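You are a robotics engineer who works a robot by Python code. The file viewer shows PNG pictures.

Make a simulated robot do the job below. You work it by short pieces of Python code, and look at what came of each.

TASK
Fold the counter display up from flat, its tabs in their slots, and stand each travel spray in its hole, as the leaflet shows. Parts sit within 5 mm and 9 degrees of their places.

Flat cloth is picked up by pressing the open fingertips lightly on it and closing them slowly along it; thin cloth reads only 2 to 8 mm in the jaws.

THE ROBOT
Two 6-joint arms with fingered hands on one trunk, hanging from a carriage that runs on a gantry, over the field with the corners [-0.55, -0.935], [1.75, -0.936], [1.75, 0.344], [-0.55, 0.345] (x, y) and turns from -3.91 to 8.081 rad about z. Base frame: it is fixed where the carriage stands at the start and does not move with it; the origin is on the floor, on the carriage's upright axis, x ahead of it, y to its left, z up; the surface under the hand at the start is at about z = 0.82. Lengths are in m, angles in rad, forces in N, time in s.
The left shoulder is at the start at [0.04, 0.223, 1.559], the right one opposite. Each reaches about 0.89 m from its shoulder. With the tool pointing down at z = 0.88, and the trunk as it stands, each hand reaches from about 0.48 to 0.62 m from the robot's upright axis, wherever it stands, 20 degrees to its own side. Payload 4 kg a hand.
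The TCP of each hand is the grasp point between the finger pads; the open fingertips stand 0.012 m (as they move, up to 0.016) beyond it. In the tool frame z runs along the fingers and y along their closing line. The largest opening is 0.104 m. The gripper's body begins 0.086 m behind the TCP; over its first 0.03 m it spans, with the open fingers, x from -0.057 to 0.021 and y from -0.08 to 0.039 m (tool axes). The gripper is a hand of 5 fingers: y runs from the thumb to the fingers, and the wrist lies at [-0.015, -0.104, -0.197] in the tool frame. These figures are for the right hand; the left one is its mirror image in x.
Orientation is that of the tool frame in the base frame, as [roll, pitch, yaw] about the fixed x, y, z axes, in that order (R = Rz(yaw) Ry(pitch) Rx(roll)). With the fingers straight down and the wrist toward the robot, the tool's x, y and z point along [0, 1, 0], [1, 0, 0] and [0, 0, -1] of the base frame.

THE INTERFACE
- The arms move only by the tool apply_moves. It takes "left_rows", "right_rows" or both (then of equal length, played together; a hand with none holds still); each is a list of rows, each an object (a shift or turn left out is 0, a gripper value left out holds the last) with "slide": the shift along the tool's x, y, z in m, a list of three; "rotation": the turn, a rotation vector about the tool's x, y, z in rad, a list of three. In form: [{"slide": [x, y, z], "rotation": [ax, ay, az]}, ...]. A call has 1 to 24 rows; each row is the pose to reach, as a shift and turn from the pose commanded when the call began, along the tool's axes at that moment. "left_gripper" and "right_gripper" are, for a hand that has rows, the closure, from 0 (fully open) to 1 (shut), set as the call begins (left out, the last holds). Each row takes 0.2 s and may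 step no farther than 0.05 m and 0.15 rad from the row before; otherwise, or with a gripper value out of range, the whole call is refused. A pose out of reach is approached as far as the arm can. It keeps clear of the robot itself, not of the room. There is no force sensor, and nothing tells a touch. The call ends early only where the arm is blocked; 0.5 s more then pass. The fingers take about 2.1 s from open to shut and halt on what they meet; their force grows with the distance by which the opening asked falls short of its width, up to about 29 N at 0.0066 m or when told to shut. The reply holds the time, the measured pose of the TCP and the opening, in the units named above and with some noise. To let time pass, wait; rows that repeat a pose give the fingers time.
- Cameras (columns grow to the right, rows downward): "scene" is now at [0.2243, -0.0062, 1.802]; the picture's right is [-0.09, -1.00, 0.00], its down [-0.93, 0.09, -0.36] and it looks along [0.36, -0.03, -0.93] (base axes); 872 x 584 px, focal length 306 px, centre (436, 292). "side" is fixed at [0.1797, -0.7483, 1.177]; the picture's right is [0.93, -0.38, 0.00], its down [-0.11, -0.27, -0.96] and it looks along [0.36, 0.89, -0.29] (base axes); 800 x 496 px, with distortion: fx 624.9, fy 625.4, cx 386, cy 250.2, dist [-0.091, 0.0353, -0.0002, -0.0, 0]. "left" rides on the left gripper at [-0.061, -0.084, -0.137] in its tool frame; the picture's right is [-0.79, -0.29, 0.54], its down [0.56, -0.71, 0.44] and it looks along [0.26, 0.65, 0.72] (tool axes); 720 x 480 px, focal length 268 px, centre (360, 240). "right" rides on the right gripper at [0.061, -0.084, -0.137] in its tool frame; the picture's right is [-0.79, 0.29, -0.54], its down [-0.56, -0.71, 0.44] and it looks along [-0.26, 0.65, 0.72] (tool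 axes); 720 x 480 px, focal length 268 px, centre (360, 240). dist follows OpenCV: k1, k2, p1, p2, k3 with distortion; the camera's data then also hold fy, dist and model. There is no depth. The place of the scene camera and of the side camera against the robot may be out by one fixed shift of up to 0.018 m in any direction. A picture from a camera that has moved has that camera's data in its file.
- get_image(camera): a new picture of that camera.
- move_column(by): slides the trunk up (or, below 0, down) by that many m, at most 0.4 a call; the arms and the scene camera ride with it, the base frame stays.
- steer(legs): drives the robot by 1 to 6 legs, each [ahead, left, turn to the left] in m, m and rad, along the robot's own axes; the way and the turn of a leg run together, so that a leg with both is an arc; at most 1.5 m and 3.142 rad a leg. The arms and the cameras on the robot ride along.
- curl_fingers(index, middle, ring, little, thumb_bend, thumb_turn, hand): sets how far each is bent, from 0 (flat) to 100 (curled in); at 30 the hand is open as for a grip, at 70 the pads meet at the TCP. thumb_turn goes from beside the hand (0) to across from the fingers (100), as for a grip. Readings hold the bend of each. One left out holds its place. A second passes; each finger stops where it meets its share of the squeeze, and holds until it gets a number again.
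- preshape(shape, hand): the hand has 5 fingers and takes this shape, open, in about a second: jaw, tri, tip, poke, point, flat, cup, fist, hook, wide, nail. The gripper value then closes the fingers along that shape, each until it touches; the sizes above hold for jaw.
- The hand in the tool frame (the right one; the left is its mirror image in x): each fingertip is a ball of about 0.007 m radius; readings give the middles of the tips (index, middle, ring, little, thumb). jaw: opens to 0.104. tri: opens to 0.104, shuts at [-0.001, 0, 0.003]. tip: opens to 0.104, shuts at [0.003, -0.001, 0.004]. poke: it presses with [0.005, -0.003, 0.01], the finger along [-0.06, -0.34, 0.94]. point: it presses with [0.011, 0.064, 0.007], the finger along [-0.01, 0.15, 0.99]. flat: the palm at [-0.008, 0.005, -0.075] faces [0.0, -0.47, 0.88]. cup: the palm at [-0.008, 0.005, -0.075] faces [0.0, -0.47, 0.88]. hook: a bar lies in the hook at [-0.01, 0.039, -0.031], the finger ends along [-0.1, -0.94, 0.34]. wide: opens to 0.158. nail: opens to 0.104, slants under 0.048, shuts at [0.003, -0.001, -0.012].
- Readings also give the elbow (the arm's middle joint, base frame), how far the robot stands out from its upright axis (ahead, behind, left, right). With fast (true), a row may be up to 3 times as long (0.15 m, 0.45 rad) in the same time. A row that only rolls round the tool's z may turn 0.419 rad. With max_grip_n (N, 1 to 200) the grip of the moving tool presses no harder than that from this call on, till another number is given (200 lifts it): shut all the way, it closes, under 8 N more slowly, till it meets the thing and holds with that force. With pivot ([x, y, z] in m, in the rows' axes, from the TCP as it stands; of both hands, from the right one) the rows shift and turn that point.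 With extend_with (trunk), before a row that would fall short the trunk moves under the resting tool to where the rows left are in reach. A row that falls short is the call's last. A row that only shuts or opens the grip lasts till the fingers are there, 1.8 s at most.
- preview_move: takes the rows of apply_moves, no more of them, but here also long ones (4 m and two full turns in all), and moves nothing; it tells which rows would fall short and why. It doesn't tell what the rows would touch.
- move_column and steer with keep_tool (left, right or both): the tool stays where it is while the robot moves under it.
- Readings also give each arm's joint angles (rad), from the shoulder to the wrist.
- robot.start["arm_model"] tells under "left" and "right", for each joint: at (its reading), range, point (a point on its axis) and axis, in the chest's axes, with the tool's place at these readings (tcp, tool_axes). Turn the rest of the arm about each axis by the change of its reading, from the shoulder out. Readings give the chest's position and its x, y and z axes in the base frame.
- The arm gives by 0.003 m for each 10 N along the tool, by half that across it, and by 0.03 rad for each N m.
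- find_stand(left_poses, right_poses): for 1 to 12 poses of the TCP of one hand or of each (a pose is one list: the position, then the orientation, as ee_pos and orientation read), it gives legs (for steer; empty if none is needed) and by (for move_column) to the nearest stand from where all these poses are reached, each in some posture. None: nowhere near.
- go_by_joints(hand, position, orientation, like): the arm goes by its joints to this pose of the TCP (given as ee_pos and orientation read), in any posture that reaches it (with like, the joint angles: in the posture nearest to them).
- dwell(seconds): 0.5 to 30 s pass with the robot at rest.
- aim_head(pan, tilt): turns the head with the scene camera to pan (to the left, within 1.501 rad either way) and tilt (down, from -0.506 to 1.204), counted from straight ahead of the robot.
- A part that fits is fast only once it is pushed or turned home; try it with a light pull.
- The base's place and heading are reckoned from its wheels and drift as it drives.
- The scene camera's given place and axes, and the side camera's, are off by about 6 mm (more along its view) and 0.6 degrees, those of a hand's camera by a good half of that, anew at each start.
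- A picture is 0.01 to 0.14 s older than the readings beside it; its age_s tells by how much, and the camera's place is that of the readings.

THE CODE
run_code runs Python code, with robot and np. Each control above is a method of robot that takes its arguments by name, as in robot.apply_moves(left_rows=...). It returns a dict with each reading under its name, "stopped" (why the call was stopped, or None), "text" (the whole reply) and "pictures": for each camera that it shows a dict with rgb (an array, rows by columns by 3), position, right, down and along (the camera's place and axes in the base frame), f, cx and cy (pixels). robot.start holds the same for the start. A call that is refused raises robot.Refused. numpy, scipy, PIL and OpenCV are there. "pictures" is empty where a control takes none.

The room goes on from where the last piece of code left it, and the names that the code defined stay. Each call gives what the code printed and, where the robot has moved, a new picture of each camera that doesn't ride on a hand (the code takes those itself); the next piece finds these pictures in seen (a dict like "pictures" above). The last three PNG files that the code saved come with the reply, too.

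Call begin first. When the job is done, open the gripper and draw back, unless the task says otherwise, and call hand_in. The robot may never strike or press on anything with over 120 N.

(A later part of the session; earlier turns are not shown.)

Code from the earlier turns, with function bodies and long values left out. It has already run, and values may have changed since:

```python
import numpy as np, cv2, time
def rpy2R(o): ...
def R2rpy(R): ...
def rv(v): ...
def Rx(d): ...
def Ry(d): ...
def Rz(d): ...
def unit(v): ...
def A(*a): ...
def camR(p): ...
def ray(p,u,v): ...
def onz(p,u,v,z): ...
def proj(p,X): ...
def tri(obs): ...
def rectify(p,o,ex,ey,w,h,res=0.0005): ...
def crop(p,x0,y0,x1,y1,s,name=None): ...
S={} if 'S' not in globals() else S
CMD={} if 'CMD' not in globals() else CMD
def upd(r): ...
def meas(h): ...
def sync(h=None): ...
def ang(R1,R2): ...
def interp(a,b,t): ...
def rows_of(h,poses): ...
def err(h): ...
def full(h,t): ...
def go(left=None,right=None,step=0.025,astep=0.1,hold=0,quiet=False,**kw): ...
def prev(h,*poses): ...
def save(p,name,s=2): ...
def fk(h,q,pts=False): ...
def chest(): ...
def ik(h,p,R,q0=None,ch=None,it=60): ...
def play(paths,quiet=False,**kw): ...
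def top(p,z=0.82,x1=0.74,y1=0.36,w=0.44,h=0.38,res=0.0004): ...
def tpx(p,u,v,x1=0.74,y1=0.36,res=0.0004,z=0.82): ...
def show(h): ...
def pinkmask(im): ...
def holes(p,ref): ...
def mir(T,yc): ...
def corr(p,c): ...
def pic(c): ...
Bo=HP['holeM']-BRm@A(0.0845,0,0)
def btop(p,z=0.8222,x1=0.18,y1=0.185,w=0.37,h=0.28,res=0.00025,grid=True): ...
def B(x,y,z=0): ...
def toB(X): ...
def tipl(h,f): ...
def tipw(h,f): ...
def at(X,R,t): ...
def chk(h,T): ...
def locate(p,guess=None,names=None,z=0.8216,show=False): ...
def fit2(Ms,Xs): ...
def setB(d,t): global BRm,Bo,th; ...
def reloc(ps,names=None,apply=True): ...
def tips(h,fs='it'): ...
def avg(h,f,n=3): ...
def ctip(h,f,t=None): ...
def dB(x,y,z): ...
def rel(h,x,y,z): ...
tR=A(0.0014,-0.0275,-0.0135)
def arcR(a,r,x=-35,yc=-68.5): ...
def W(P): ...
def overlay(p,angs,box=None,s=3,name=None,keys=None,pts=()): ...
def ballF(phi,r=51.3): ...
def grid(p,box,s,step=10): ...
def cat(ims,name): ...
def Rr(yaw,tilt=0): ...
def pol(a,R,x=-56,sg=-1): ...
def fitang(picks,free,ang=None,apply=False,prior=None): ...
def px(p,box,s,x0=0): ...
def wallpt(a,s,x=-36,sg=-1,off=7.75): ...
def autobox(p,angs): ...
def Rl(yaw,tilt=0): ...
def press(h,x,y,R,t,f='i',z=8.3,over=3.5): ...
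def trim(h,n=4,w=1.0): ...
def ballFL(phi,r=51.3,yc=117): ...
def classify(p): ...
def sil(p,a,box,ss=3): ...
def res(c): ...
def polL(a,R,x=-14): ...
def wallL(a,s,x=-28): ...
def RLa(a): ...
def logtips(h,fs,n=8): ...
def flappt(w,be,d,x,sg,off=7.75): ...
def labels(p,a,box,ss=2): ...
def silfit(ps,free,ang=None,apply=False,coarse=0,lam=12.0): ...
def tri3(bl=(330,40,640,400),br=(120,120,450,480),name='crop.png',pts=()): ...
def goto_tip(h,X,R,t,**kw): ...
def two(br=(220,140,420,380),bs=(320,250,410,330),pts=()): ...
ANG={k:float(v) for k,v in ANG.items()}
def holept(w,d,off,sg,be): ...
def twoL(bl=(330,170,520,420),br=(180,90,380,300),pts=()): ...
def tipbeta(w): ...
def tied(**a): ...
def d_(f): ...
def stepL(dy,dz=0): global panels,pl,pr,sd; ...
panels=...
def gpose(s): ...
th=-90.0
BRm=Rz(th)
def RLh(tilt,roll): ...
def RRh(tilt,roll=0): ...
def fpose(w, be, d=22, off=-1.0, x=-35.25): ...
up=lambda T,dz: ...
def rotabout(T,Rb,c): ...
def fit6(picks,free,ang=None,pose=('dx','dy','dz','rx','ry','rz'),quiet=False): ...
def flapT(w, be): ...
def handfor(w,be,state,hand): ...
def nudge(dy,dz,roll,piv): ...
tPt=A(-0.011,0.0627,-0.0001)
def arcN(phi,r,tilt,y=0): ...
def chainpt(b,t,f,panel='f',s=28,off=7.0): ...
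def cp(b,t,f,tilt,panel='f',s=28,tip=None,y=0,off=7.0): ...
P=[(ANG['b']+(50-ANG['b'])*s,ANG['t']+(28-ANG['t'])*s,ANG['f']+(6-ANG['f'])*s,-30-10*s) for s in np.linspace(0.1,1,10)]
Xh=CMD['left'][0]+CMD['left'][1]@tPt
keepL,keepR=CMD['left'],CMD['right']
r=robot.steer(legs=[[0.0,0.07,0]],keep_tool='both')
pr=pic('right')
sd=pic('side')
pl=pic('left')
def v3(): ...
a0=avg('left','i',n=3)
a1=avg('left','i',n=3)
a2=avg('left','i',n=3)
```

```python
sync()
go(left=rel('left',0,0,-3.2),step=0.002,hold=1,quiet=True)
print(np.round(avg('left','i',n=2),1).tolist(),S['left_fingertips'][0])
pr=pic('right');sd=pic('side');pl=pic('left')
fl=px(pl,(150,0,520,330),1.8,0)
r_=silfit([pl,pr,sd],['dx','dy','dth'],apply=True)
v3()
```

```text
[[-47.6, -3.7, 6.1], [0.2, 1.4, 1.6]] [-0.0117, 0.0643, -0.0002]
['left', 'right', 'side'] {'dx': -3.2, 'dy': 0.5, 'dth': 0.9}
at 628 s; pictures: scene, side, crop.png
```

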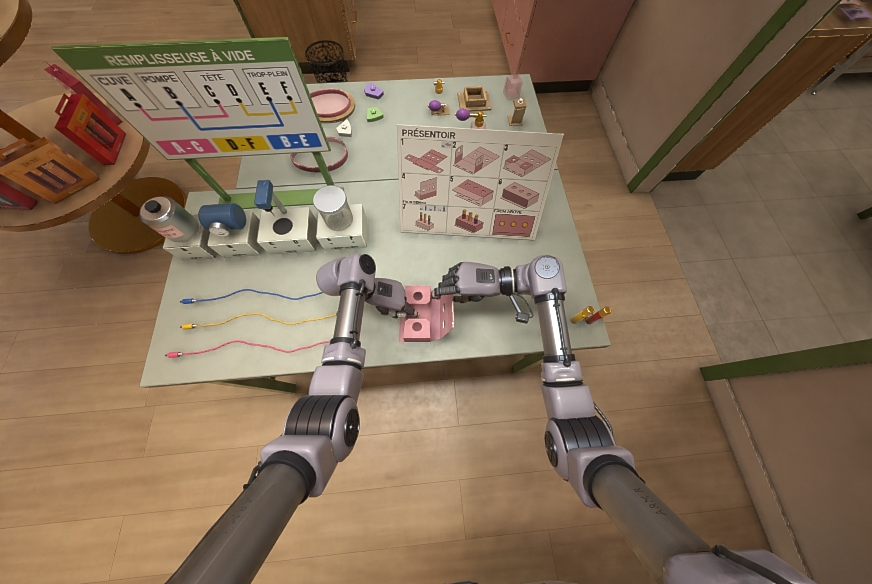

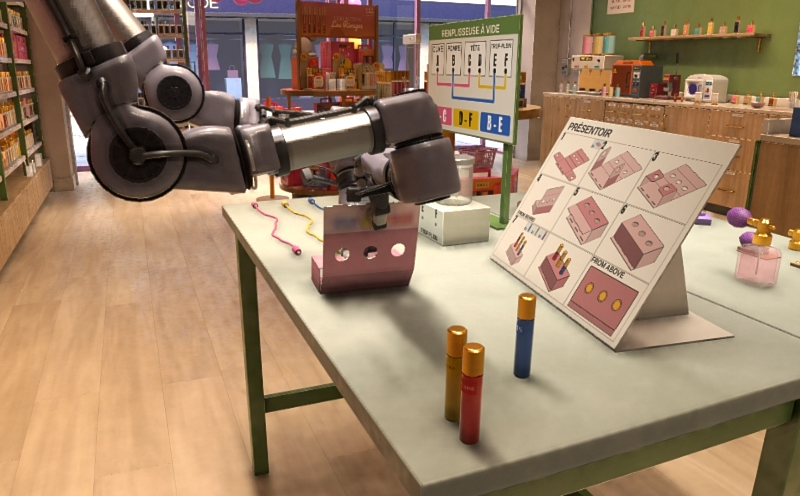

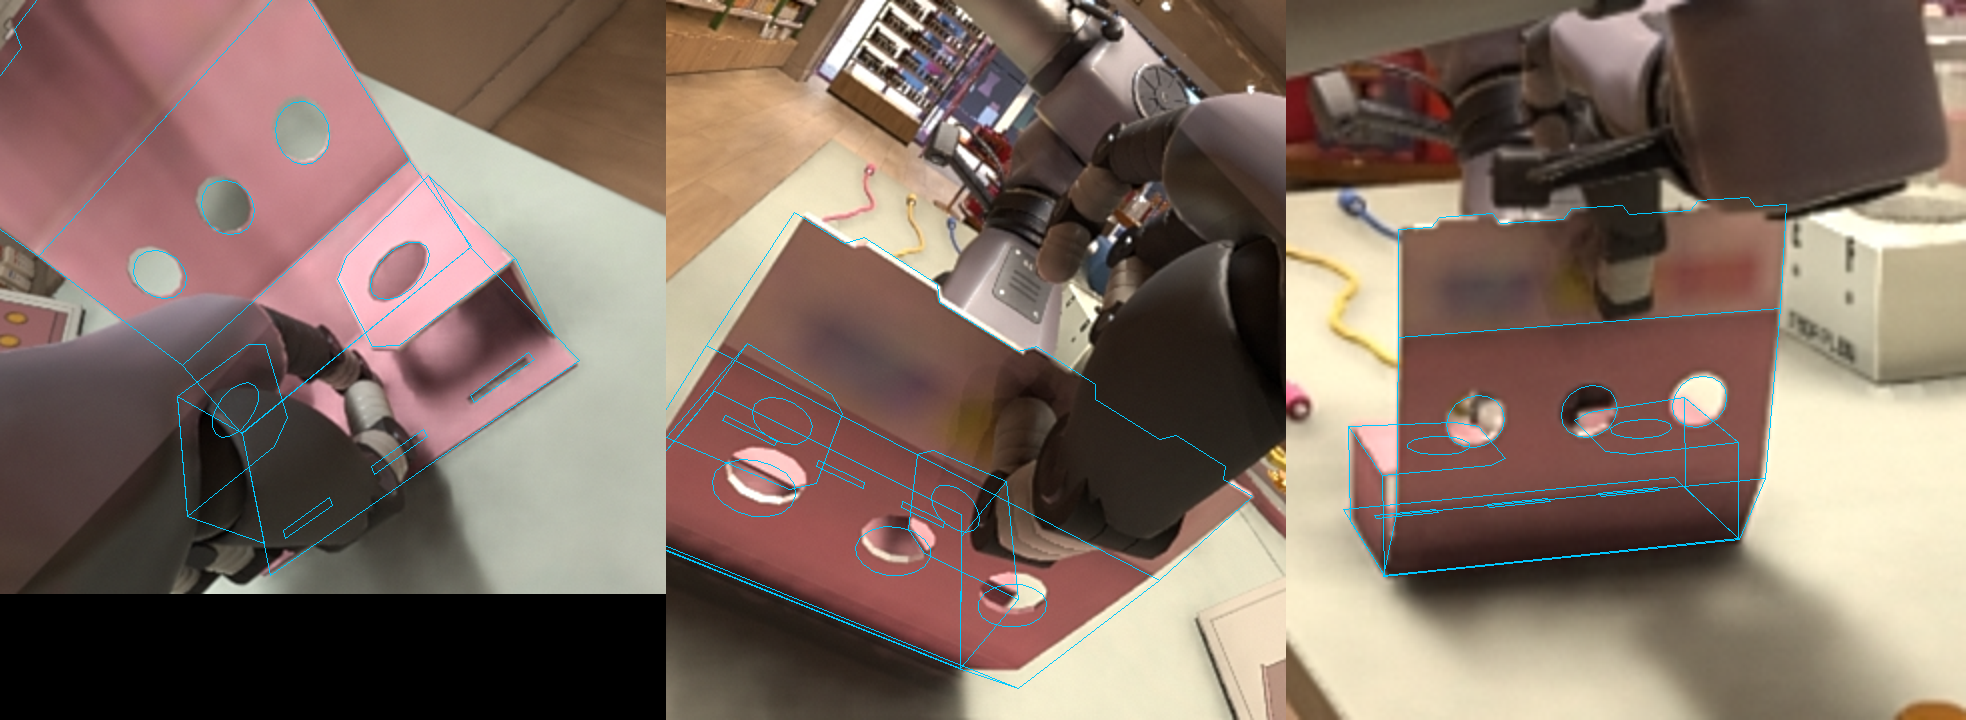

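```python
go(left=rel('left',0,0,-1.5),step=0.002,quiet=True)
print(np.round(ctip('right','t',tR),1),np.round(chainpt(50,29,5),1))
print(prev('right',cp(60,31,6,-42),cp(72,35,6,-42),cp(82,39,7,-42),cp(90,43,7,-42)))
P=[(50+22*s,29+6*s,5+s,-40-2*s) for s in np.linspace(0.125,1,8)]
play({'right':[cp(*p) for p in P+[P[-1]]]},quiet=True)
pr=pic('right');sd=pic('side');pl=pic('left');sc=pic('scene')
print(np.round(toB(tipw('right','t')),1),np.round(avg('left','i',n=1),1).tolist())
ANG.update(b=72,t=35,f=6)
r_=silfit([pl,pr,sd],['b','t'],apply=True)
def v3(): cat([overlay(pl,ANG,box=(150,0,520,330),s=1.8),overlay(pr,ANG,box=(170,120,480,480),s=2.0),overlay(sd,ANG,box=(295,150,465,330),s=4.0)],'crop.png')
v3()
```

```text
[ 55.8  -2.3 138.5] [ 54.6 137.9]
every row is in reach
right fingertips at the last pose, as now bent (base frame): [[0.509, 0.249, 0.982], [0.523, 0.201, 0.987], [0.539, 0.192, 0.991], [0.554, 0.185, 0.995], [0.514, 0.207, 0.948]]
[-13.2   2.1 146.2] [[-42.9, -1.6, 5.6], [0.3, -1.4, 2.2]]
['left', 'right', 'side'] {'b': 82.5, 't': 22.5}
at 631 s; pictures: scene, side, crop.png
```

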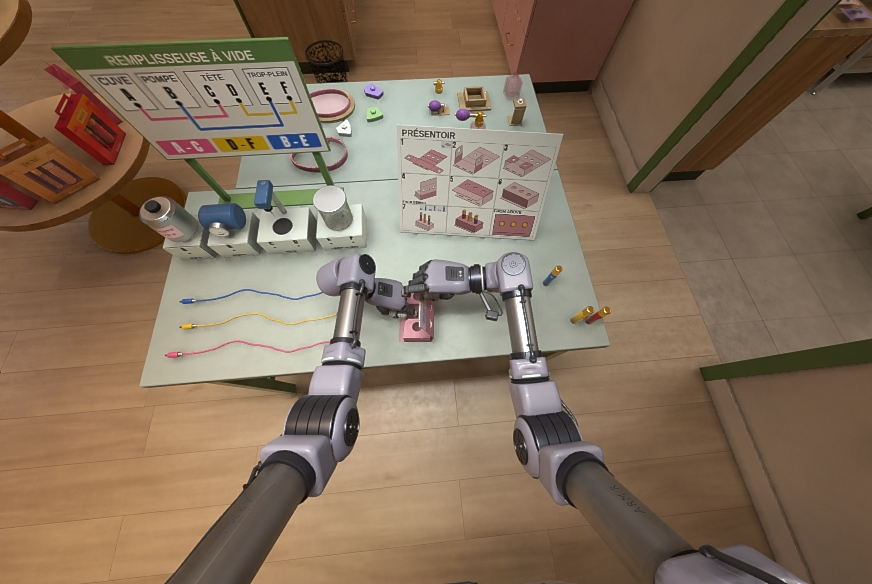

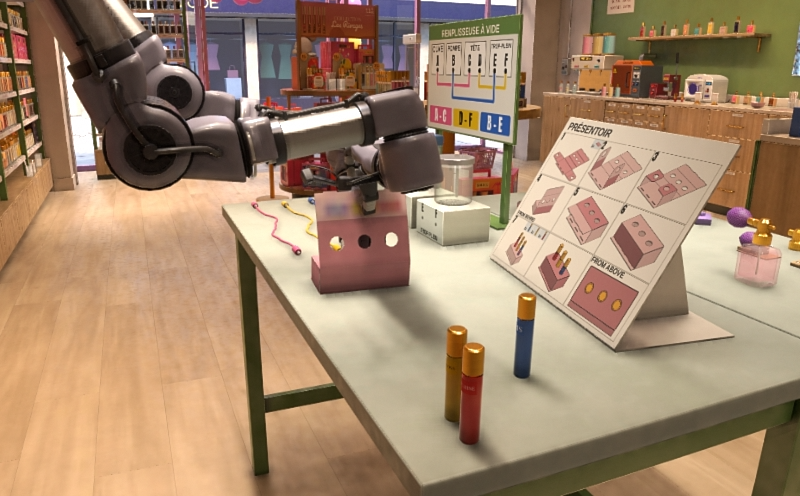

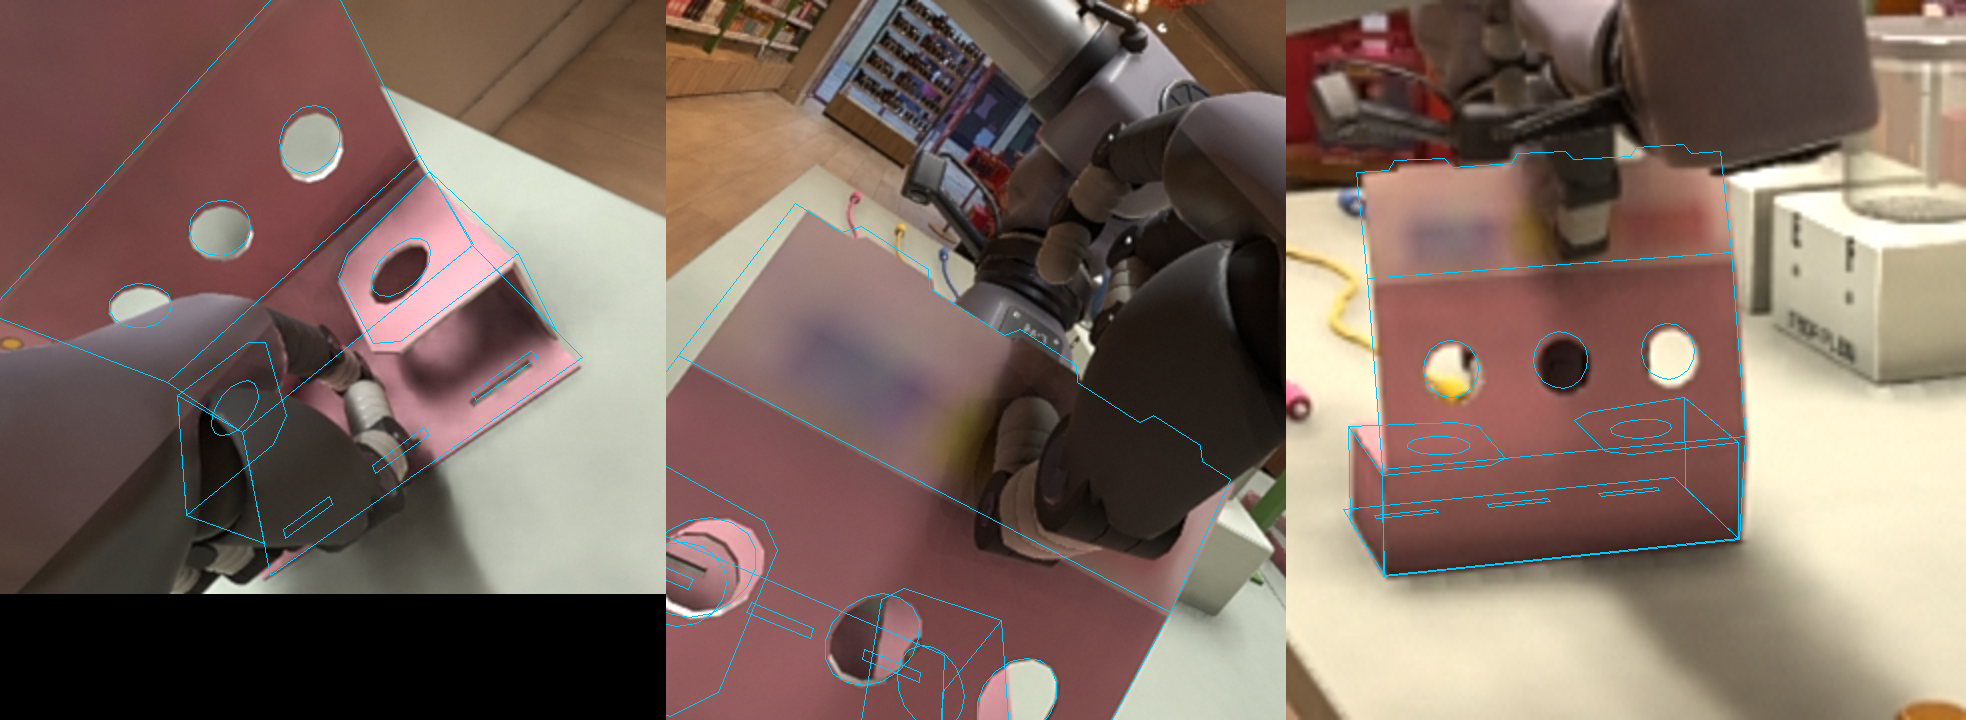

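```python
print(np.round(ctip('right','t',tR),1),np.round(chainpt(82,23,6,s=26),1))
P=[(85,24,6),(88,25,6),(90,27,6),(90,31,6),(90,35,7),(90,39,7),(90,42,7),(90,42,7)]
play({'right':[cp(*p,-42,s=26) for p in P]},quiet=True)
pr=pic('right');sd=pic('side');pl=pic('left')
print(np.round(toB(tipw('right','t')),1),np.round(avg('left','i',n=1),1).tolist())
ANG.update(b=90,t=42,f=7)
r_=silfit([pl,pr,sd],['dx','dy','dth','t'],apply=True)
v3()
```

```text
[-11.9   0.  146.2] [-15.7 147. ]
[-64.8   0.9 128.3] [[-42.6, -1.6, 5.7], [0.3, -1.7, 2.3]]
['left', 'right', 'side'] {'dx': -3.0, 'dy': 3.2, 'dth': 0.4, 't': 40.5}
at 633 s; pictures: scene, side, crop.png
```

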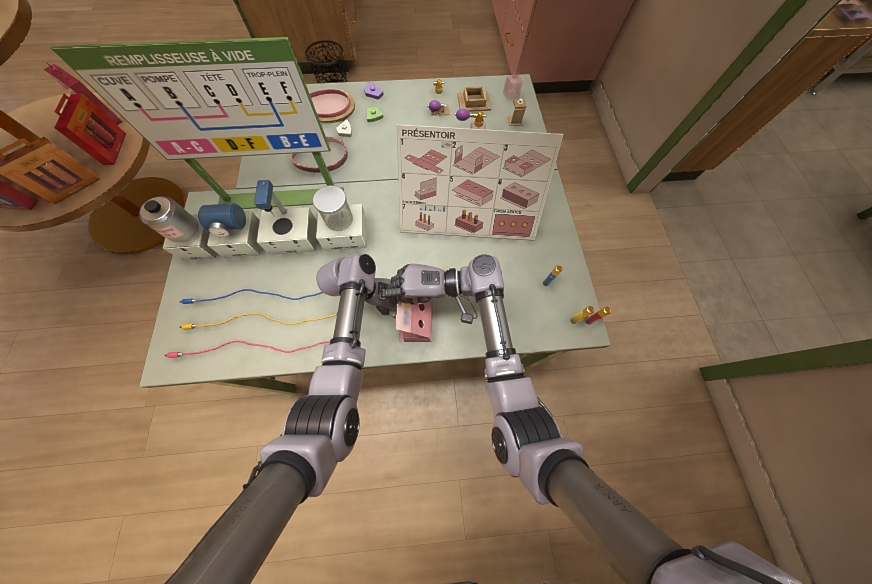

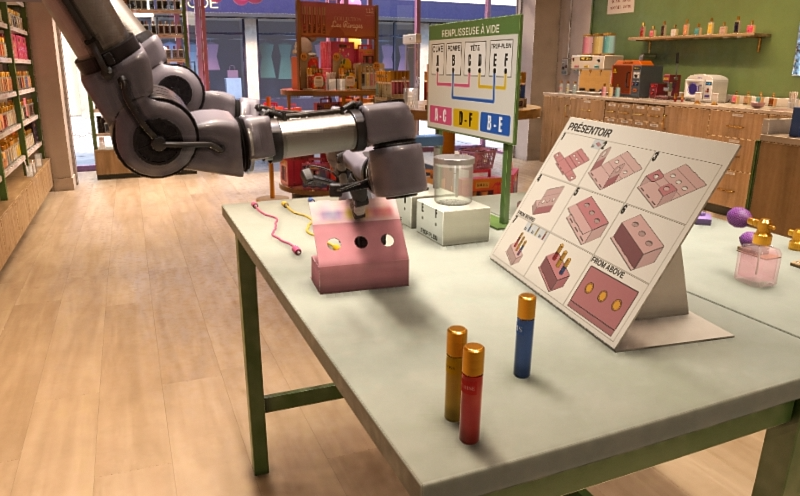

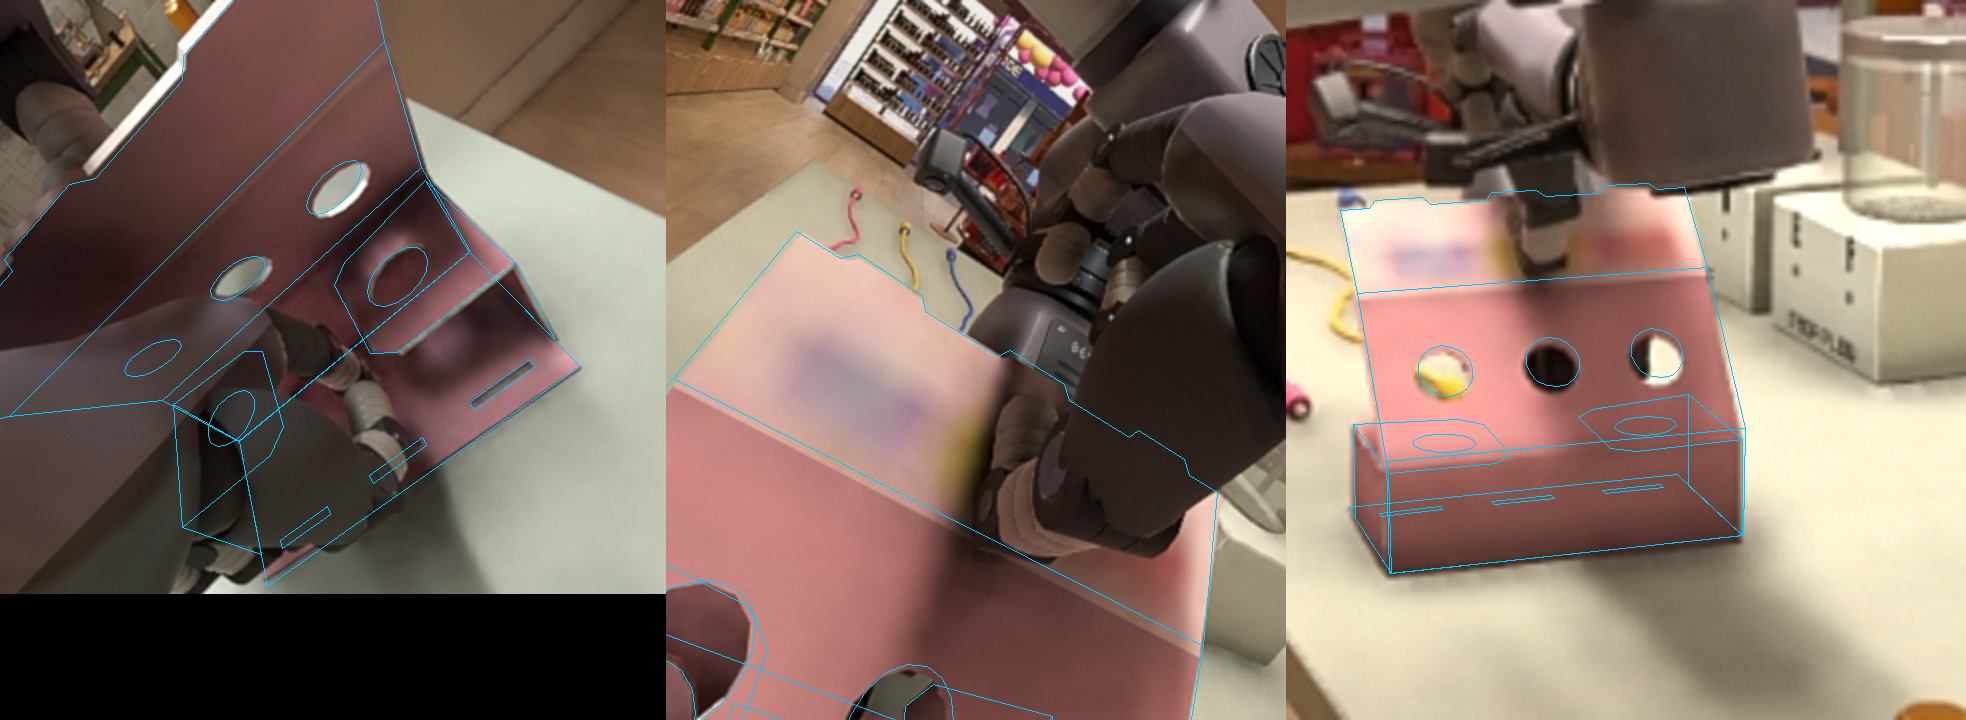

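```python
upd(robot.dwell(seconds=2))
P=[(88,38,6),(84,34,5),(79,31,4),(73,28,3),(67,26,2),(61,24,1),(55,22,0),(48,20,0),(42,18,0)]
play({'right':[cp(*p,-42,s=28) for p in P]},quiet=True)
go(right=rel('right',25,0,55),quiet=True,hold=2)
pr=pic('right');sd=pic('side');pl=pic('left')
print(np.round(toB(tipw('right','t')),1),np.round(avg('left','i',n=1),1).tolist())
ANG.update(b=60,t=24,f=0)
r_=silfit([pl,pr,sd],['b','t','f'],apply=True,coarse=1)
v3()
```

```text
[116.    1.  171.1] [[-40.3, -5.0, 6.8], [-0.1, -1.0, 3.4]]
['left', 'right', 'side'] {'b': 58.0, 't': 10.5, 'f': 7.0}
at 639 s; pictures: scene, side, crop.png
```

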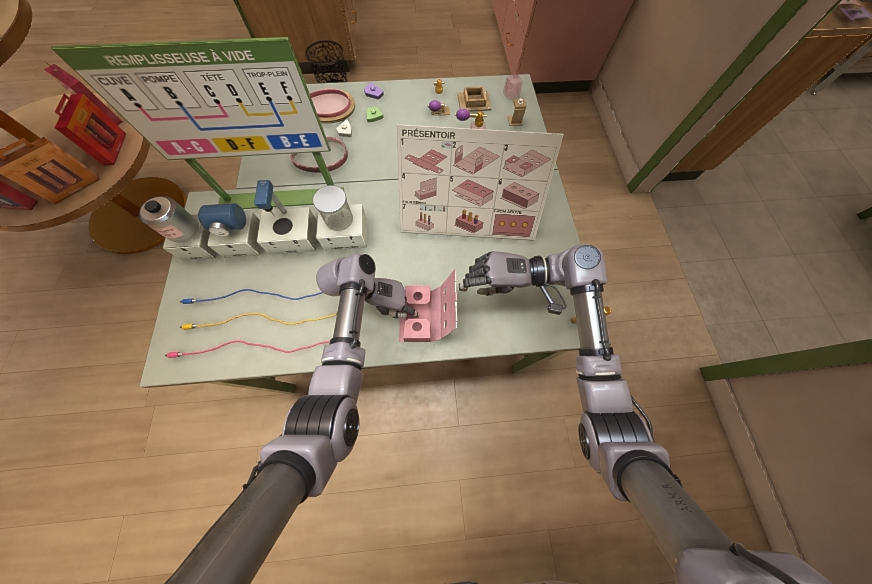

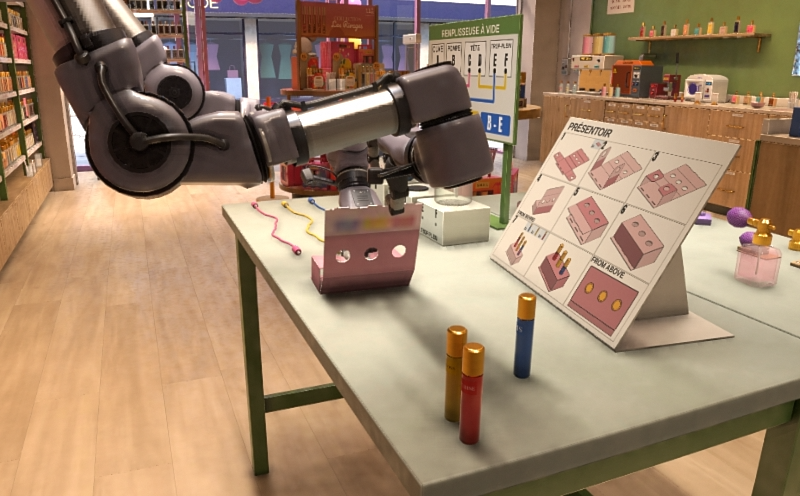

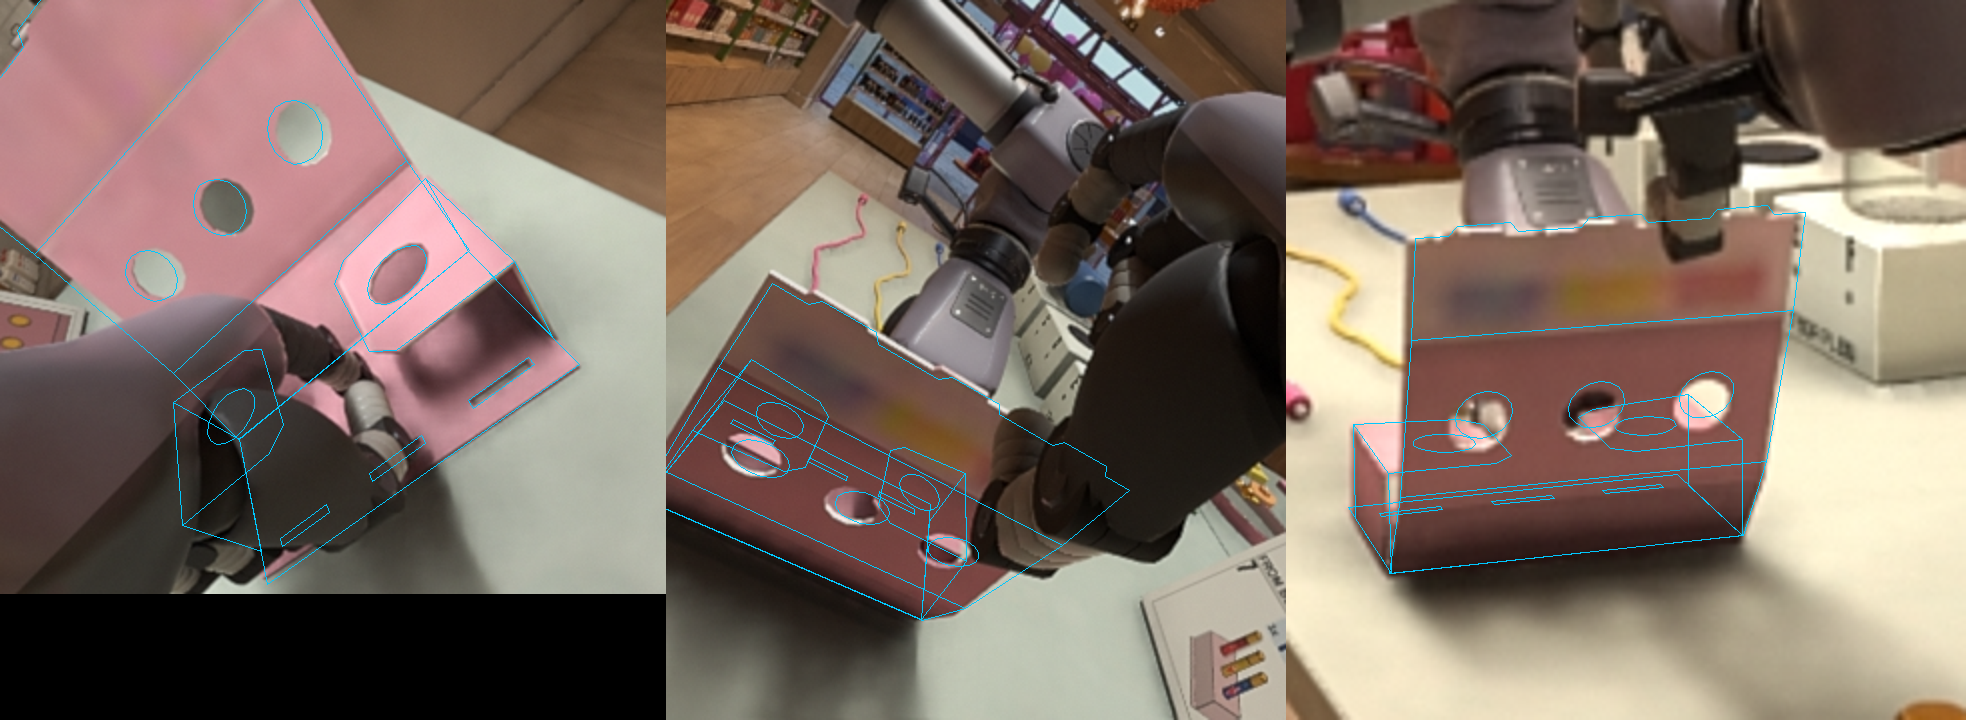

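```python
fl=px(pl,(150,0,520,330),1.8,0); fr=px(pr,(170,120,480,480),2,666); fs=px(sd,(295,150,465,330),4,1286)
picks=[fl('h2',None,303,134),fl('h1',None,226,207),fl('h0',None,155,275),fl('base',2,579,368),fl('flapR',5,515,263),fl('back',2,411,164),fl('fhR',None,398,274),
 fr('front',14,773,270),fr('h2',None,752,455),fr('h1',None,852,506),fr('h0',None,946,549),
 fs('front',14,1411,236),fs('h2',None,1478,424),fs('h1',None,1591,414),fs('h0',None,1701,404),fs('base',1,1392,577),fs('base',0,1743,540)]
print(np.round(np.array(panels()['front'])[[1,14,15]],1))
def fitP(picks,free,apply=True):
    global th,BRm
    a,Rb,t=fit6(picks,free,pose=('dx','dy','rz'))
    if apply:
        ANG.update({k:float(a[k]) for k in free}); p=B(t[0],t[1],0); Bo[0],Bo[1]=p[0],p[1]; th=th+np.degrees(np.arctan2(Rb[1,0],Rb[0,0])); BRm=Rz(th)
fitP(picks,['b','t','f']); print(Bo,th)
go(right=rel('right',40,0,0),quiet=True)
upd(robot.preshape(shape='tip',hand='right'))
go(right=CMD['right'],hold=7,quiet=True,right_gripper=0.52); show('right')
```

```text
[[164.5  75.5   0.8]
 [164.5 -75.5   0.8]
 [122.5 -75.5   0.8]]
{'b': 50.6, 't': 29.0, 'f': -6.5, 'dx': 1.0, 'dy': -1.5, 'rz': -1.5} res [ 0.1 -0.2  0.5  0.7  2.   0.   0.1 -0.3 -0.   0.3  0.3 -2.1 -0.4 -0.1  0.   0.4  1.5  0.5  1.7  0.4  0.4  1.9 -2.2 -0.4 -0.4 -1.6 -0.3 -1.4 -0.1 -1.1 -1.3
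 -1.1 -0.4 -0.5]
[0.5083 0.1405 0.8216] -95.50440184997797
right tip [51.0, 93.0, 95.0, 96.0, 51.0, 100.0] 0.0502 [[8.6, 30.7, 4.4], [-10.0, -4.1, -46.6], [-26.7, -7.6, -56.0], [-42.3, -8.6, -61.9], [-0.2, -33.3, 2.8]]
at 643 s; pictures: scene, side
```

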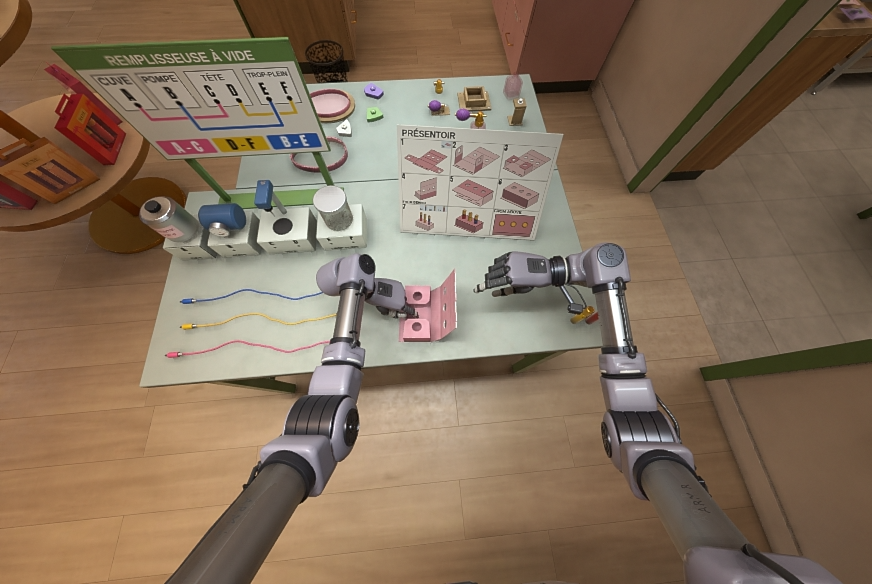

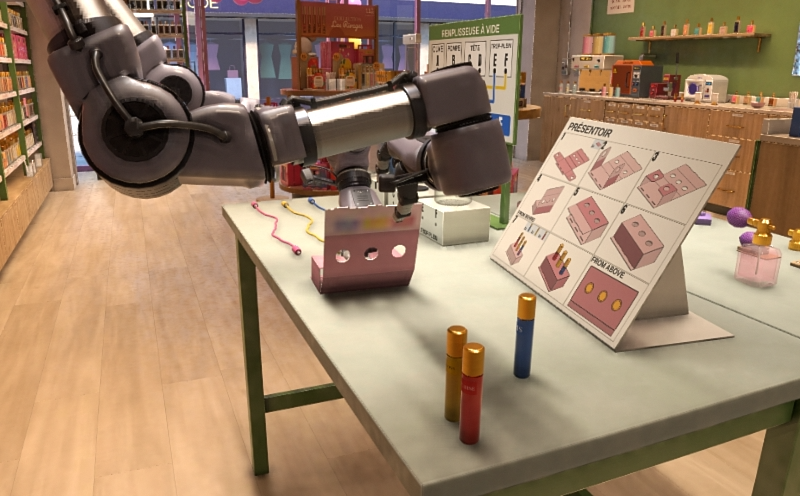

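```python
ANG.update(b=51,t=26,f=0)
tI=A(0.0086,0.0307,0.0044)
def ci(b,t,tilt,d=52,off=6.8,y=-22.5): return cp(b,t,0,tilt,panel='t',s=d,tip=tI,y=y,off=off)
T0=ci(51,26,-35,d=56,off=30)
print(prev('right',up(T0,0.04),T0,ci(70,27,-35,56),ci(90,28,-35,55),ci(90,42,-32,52),ci(90,65,-25,50),ci(90,90,-21,50)))
print(chk('right',T0),chk('right',ci(90,90,-21,50)))
go(right=up(ci(51,26,-35,d=56,off=45),0.03),quiet=True)
go(right=T0,quiet=True,step=0.015)
P=[ci(51,26,-35,56,20),ci(51,26,-35,56,12)]+[ci(b,t,tl,d) for b,t,tl,d in [(55,27,-35,56),(61,28,-35,56),(67,29,-35,56),(73,30,-35,56),(79,30,-35,56),(85,31,-35,56),(90,32,-34,55.5),(90,36,-33,55),(90,40,-32,54),(90,40,-32,54)]]
play({'right':P},quiet=True)
pr=pic('right');sd=pic('side');pl=pic('left')
print(np.round(toB(tipw('right','i')),1),np.round(ctip('right','i',tI),1),np.round(avg('left','i',n=1),1).tolist())
ANG.update(b=90,t=40,f=0)
v3()
```

```text
every row is in reach
right fingertips at the last pose, as now bent (base frame): [[0.492, 0.192, 0.876], [0.505, 0.14, 0.911], [0.52, 0.132, 0.918], [0.536, 0.127, 0.923], [0.494, 0.132, 0.854]]
right q=[ 0.24  0.19  0.    1.29  1.44 -1.52 -1.58] e=0.0000 elbow=[ 0.18 -0.12  1.09] wrist=[ 0.48 -0.16  0.99] right q=[ 0.27 -0.17  0.    1.31  0.84 -1.46 -1.48] e=0.0000 elbow=[0.18 0.01 1.09] wrist=[ 0.5  -0.01  1.02]
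[-28.3 -22.4  93.4] [-29.5 -22.5  93.8] [[-41.3, -5.3, 7.2], [0.1, -1.0, 3.5]]
at 648 s; pictures: scene, side, crop.png
```

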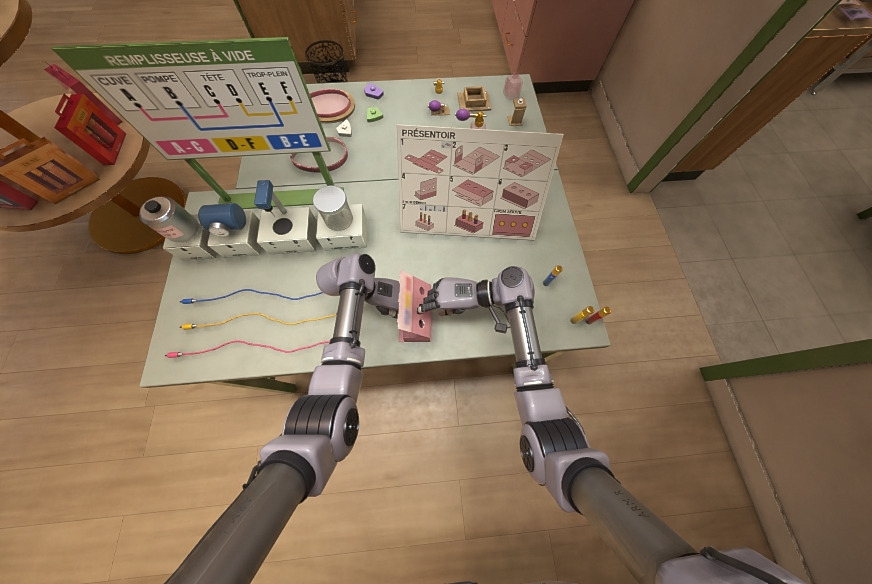

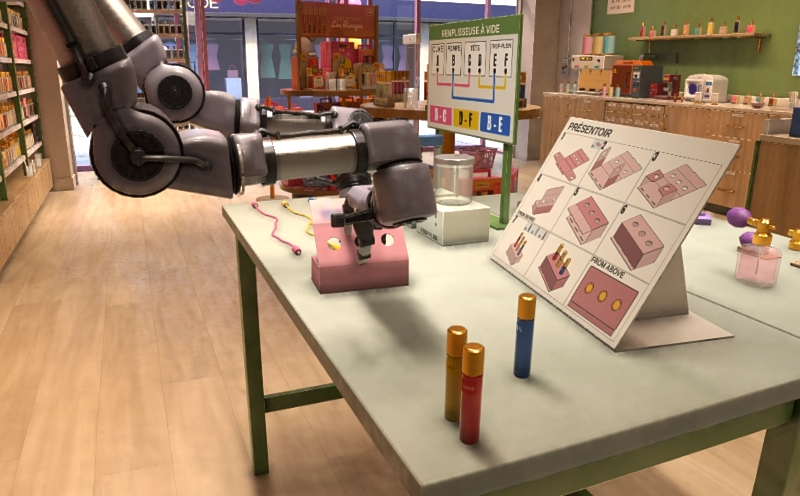

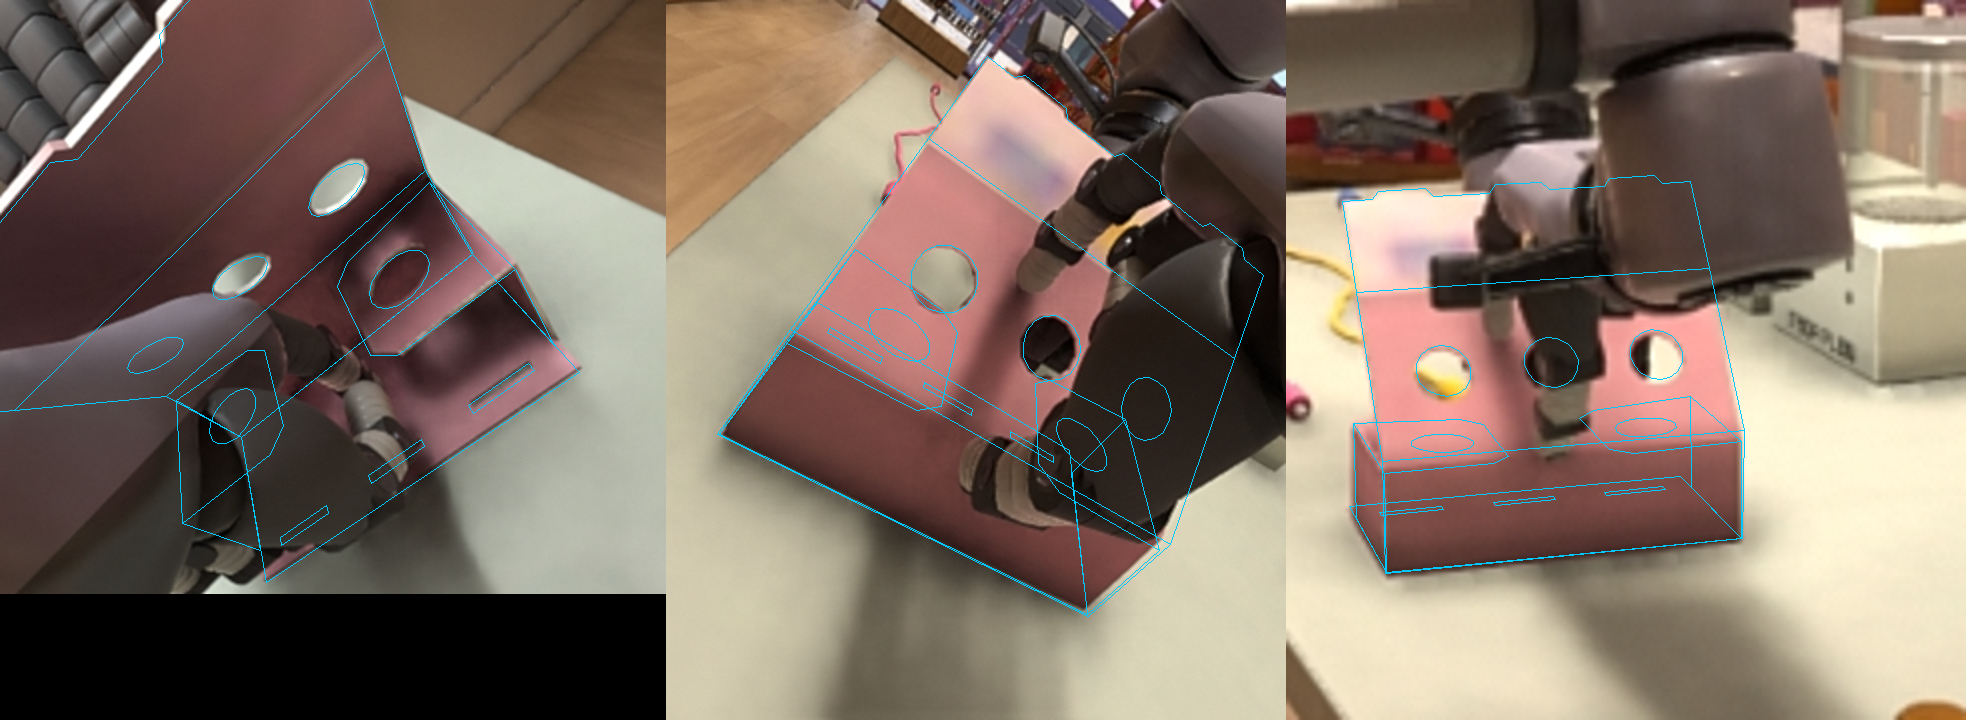

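```python
L0=CMD['left']
Lp=[(0,0),(0,0),(0,0),(-2,8),(-22,12),(-50,13),(-80,14),(-105,16),(-120,20),(-125,25),(-125,28),(-125,30),(-125,30)]
Rp=[(43,-31.5,52.5),(46,-31,51),(48,-30,50),(50,-29.5,49),(53,-29,49),(57,-28,49),(62,-26,49),(68,-24.5,49.5),(74,-23,50),(80,-22,50),(84,-21,50),(86,-21,50),(86,-21,50)]
print(prev('left',(L0[0]+dB(-125,0,30),L0[1])))
play({'left':[(L0[0]+dB(x,0,z),L0[1]) for x,z in Lp],'right':[ci(90,t,tl,d) for t,tl,d in Rp]},quiet=True)
pr=pic('right');sd=pic('side');pl=pic('left')
print(np.round(toB(tipw('right','i')),1),np.round(ctip('right','i',tI),1),np.round(toB(tipw('right','t')),1))
ANG.update(b=90,t=86,f=0)
v3()
```

```text
every row is in reach
left fingertips at the last pose, as now bent (base frame): [[0.519, 0.308, 0.853], [0.546, 0.375, 0.912], [0.562, 0.376, 0.918], [0.578, 0.375, 0.922], [0.516, 0.341, 0.881]]
[-48.9 -22.1  58.1] [-49.4 -22.5  58.3] [ 11.4 -13.3  36.6]
at 651 s; pictures: scene, side, crop.png
```

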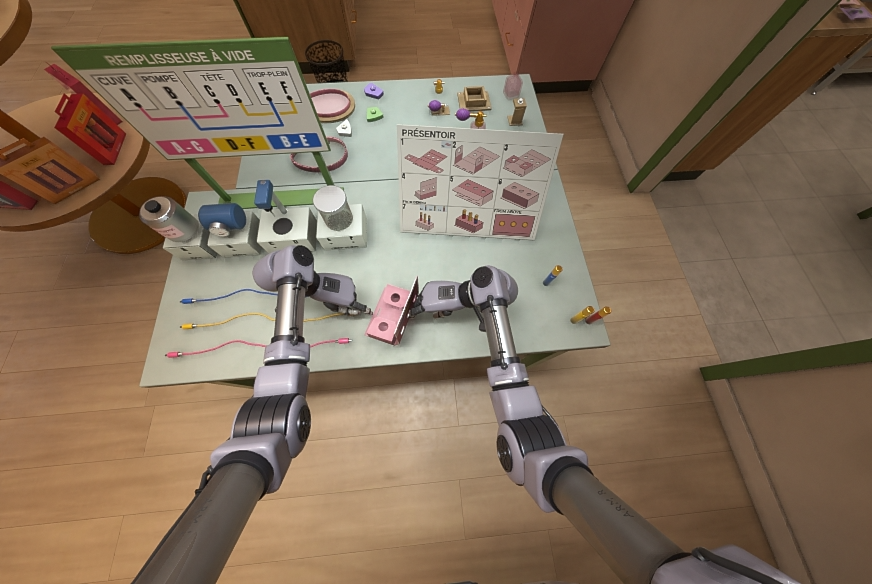

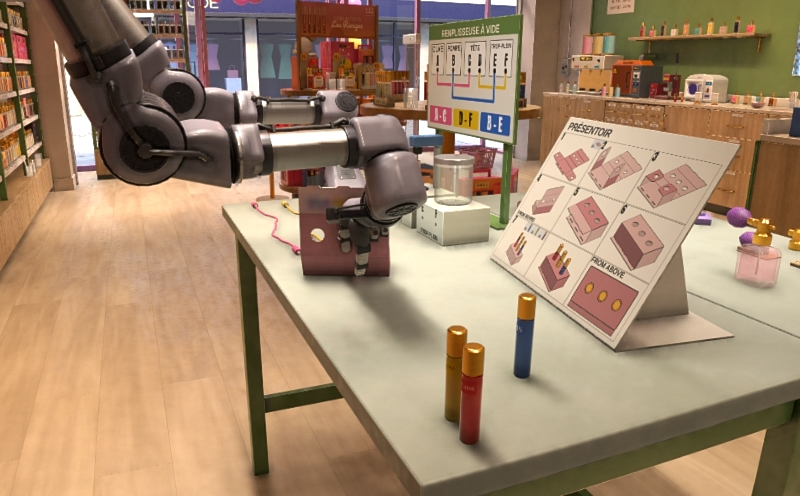

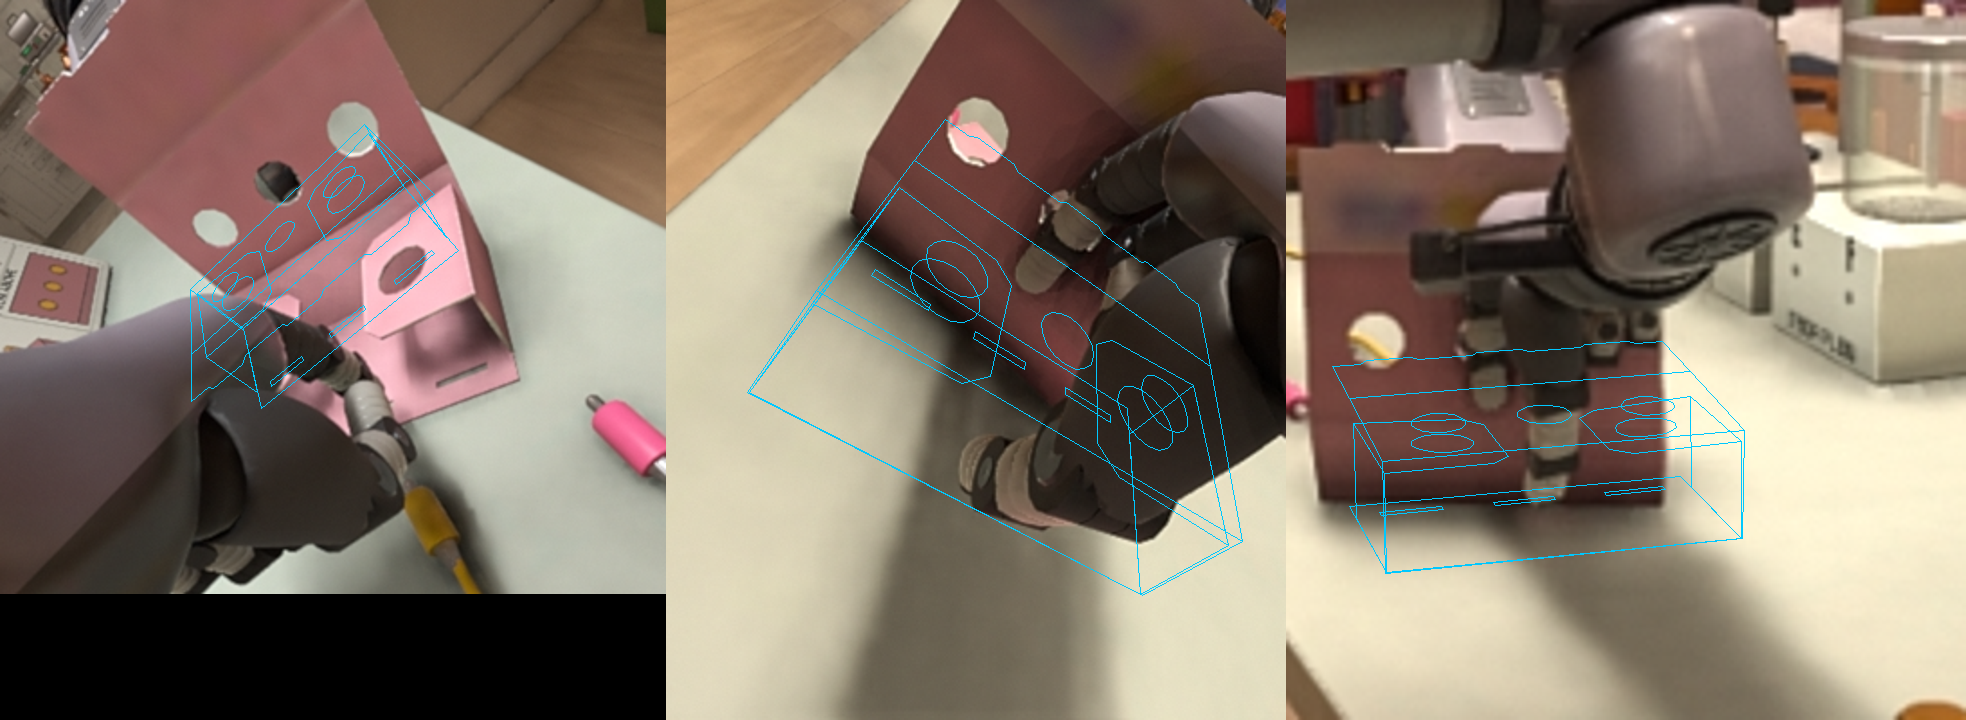

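```python
fl=px(pl,(150,0,520,330),1.8,0); fr=px(pr,(170,120,480,480),2,666); fs=px(sd,(295,150,465,330),4,1286)
Bo[0],Bo[1]=0.49,0.215; th=-115.0; BRm=Rz(th); ANG.update(b=55,t=32,f=0)
picks=[fl('base',2,519,380),fl('flapR',5,472,291),fl('flapR',0,452,185),fl('fhR',None,402,270),fl('h2',None,352,129),fl('h1',None,277,184),fl('h0',None,215,228),fl('front',1,25,128),
 fr('h2',None,978,132),fr('base',1,852,213),fr('back',2,867,157),fs('h2',None,1378,341),fs('base',1,1320,500),fs('base',0,1660,506),fs('front',14,1300,149)]
fit6(picks,['b','t','f'])
fitP(picks,['b','t','f']); print(Bo,th)
print('right i',np.round(toB(tipw('right','i')),1),'t',np.round(toB(tipw('right','t')),1),'left i',np.round(toB(tipw('left','i')),1))
print([np.round(B(*c)[:2],3) for c in ((-86.5,75),(-86.5,-75),(0,75),(0,-75))])
v3()
```

```text
{'b': 66.2, 't': 21.8, 'f': 3.2, 'dx': -8.3, 'dy': 9.1, 'dz': -0.6, 'rx': 0.2, 'ry': 1.8, 'rz': 1.7} res [-0.4 -0.2  0.7  0.  -0.5  1.2 -1.5 -0.1 -0.6  0.3 -0.  -0.5 -0.4  0.4  0.8  0.8 -0.3 -0.9 -0.2  0.2 -0.6 -3.9 -0.4 -0.5  0.2  0.3  0.9 -0.8 -1.2  0.8]
{'b': 62.9, 't': 26.3, 'f': -2.4, 'dx': -6.9, 'dy': 9.3, 'rz': 1.7} res [-0.2 -0.4  1.1  1.4 -1.2  0.5 -1.5  0.3 -1.2 -0.1 -0.4 -0.8 -0.6  0.2  0.7  1.  -0.1 -0.7 -0.7  0.1 -2.2 -3.5 -0.2 -0.6  0.2  0.1  1.  -0.7 -0.9  0.6]
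[0.5013 0.2173 0.8216] -113.28806428238825
right i [28.   0.8 58.1] t [82.7 27.6 36.6] left i [-90.9 -19.4  32.1]
[array([0.604, 0.267]), array([0.467, 0.326]), array([0.57 , 0.188]), array([0.432, 0.247])]
at 651 s; pictures: crop.png
```

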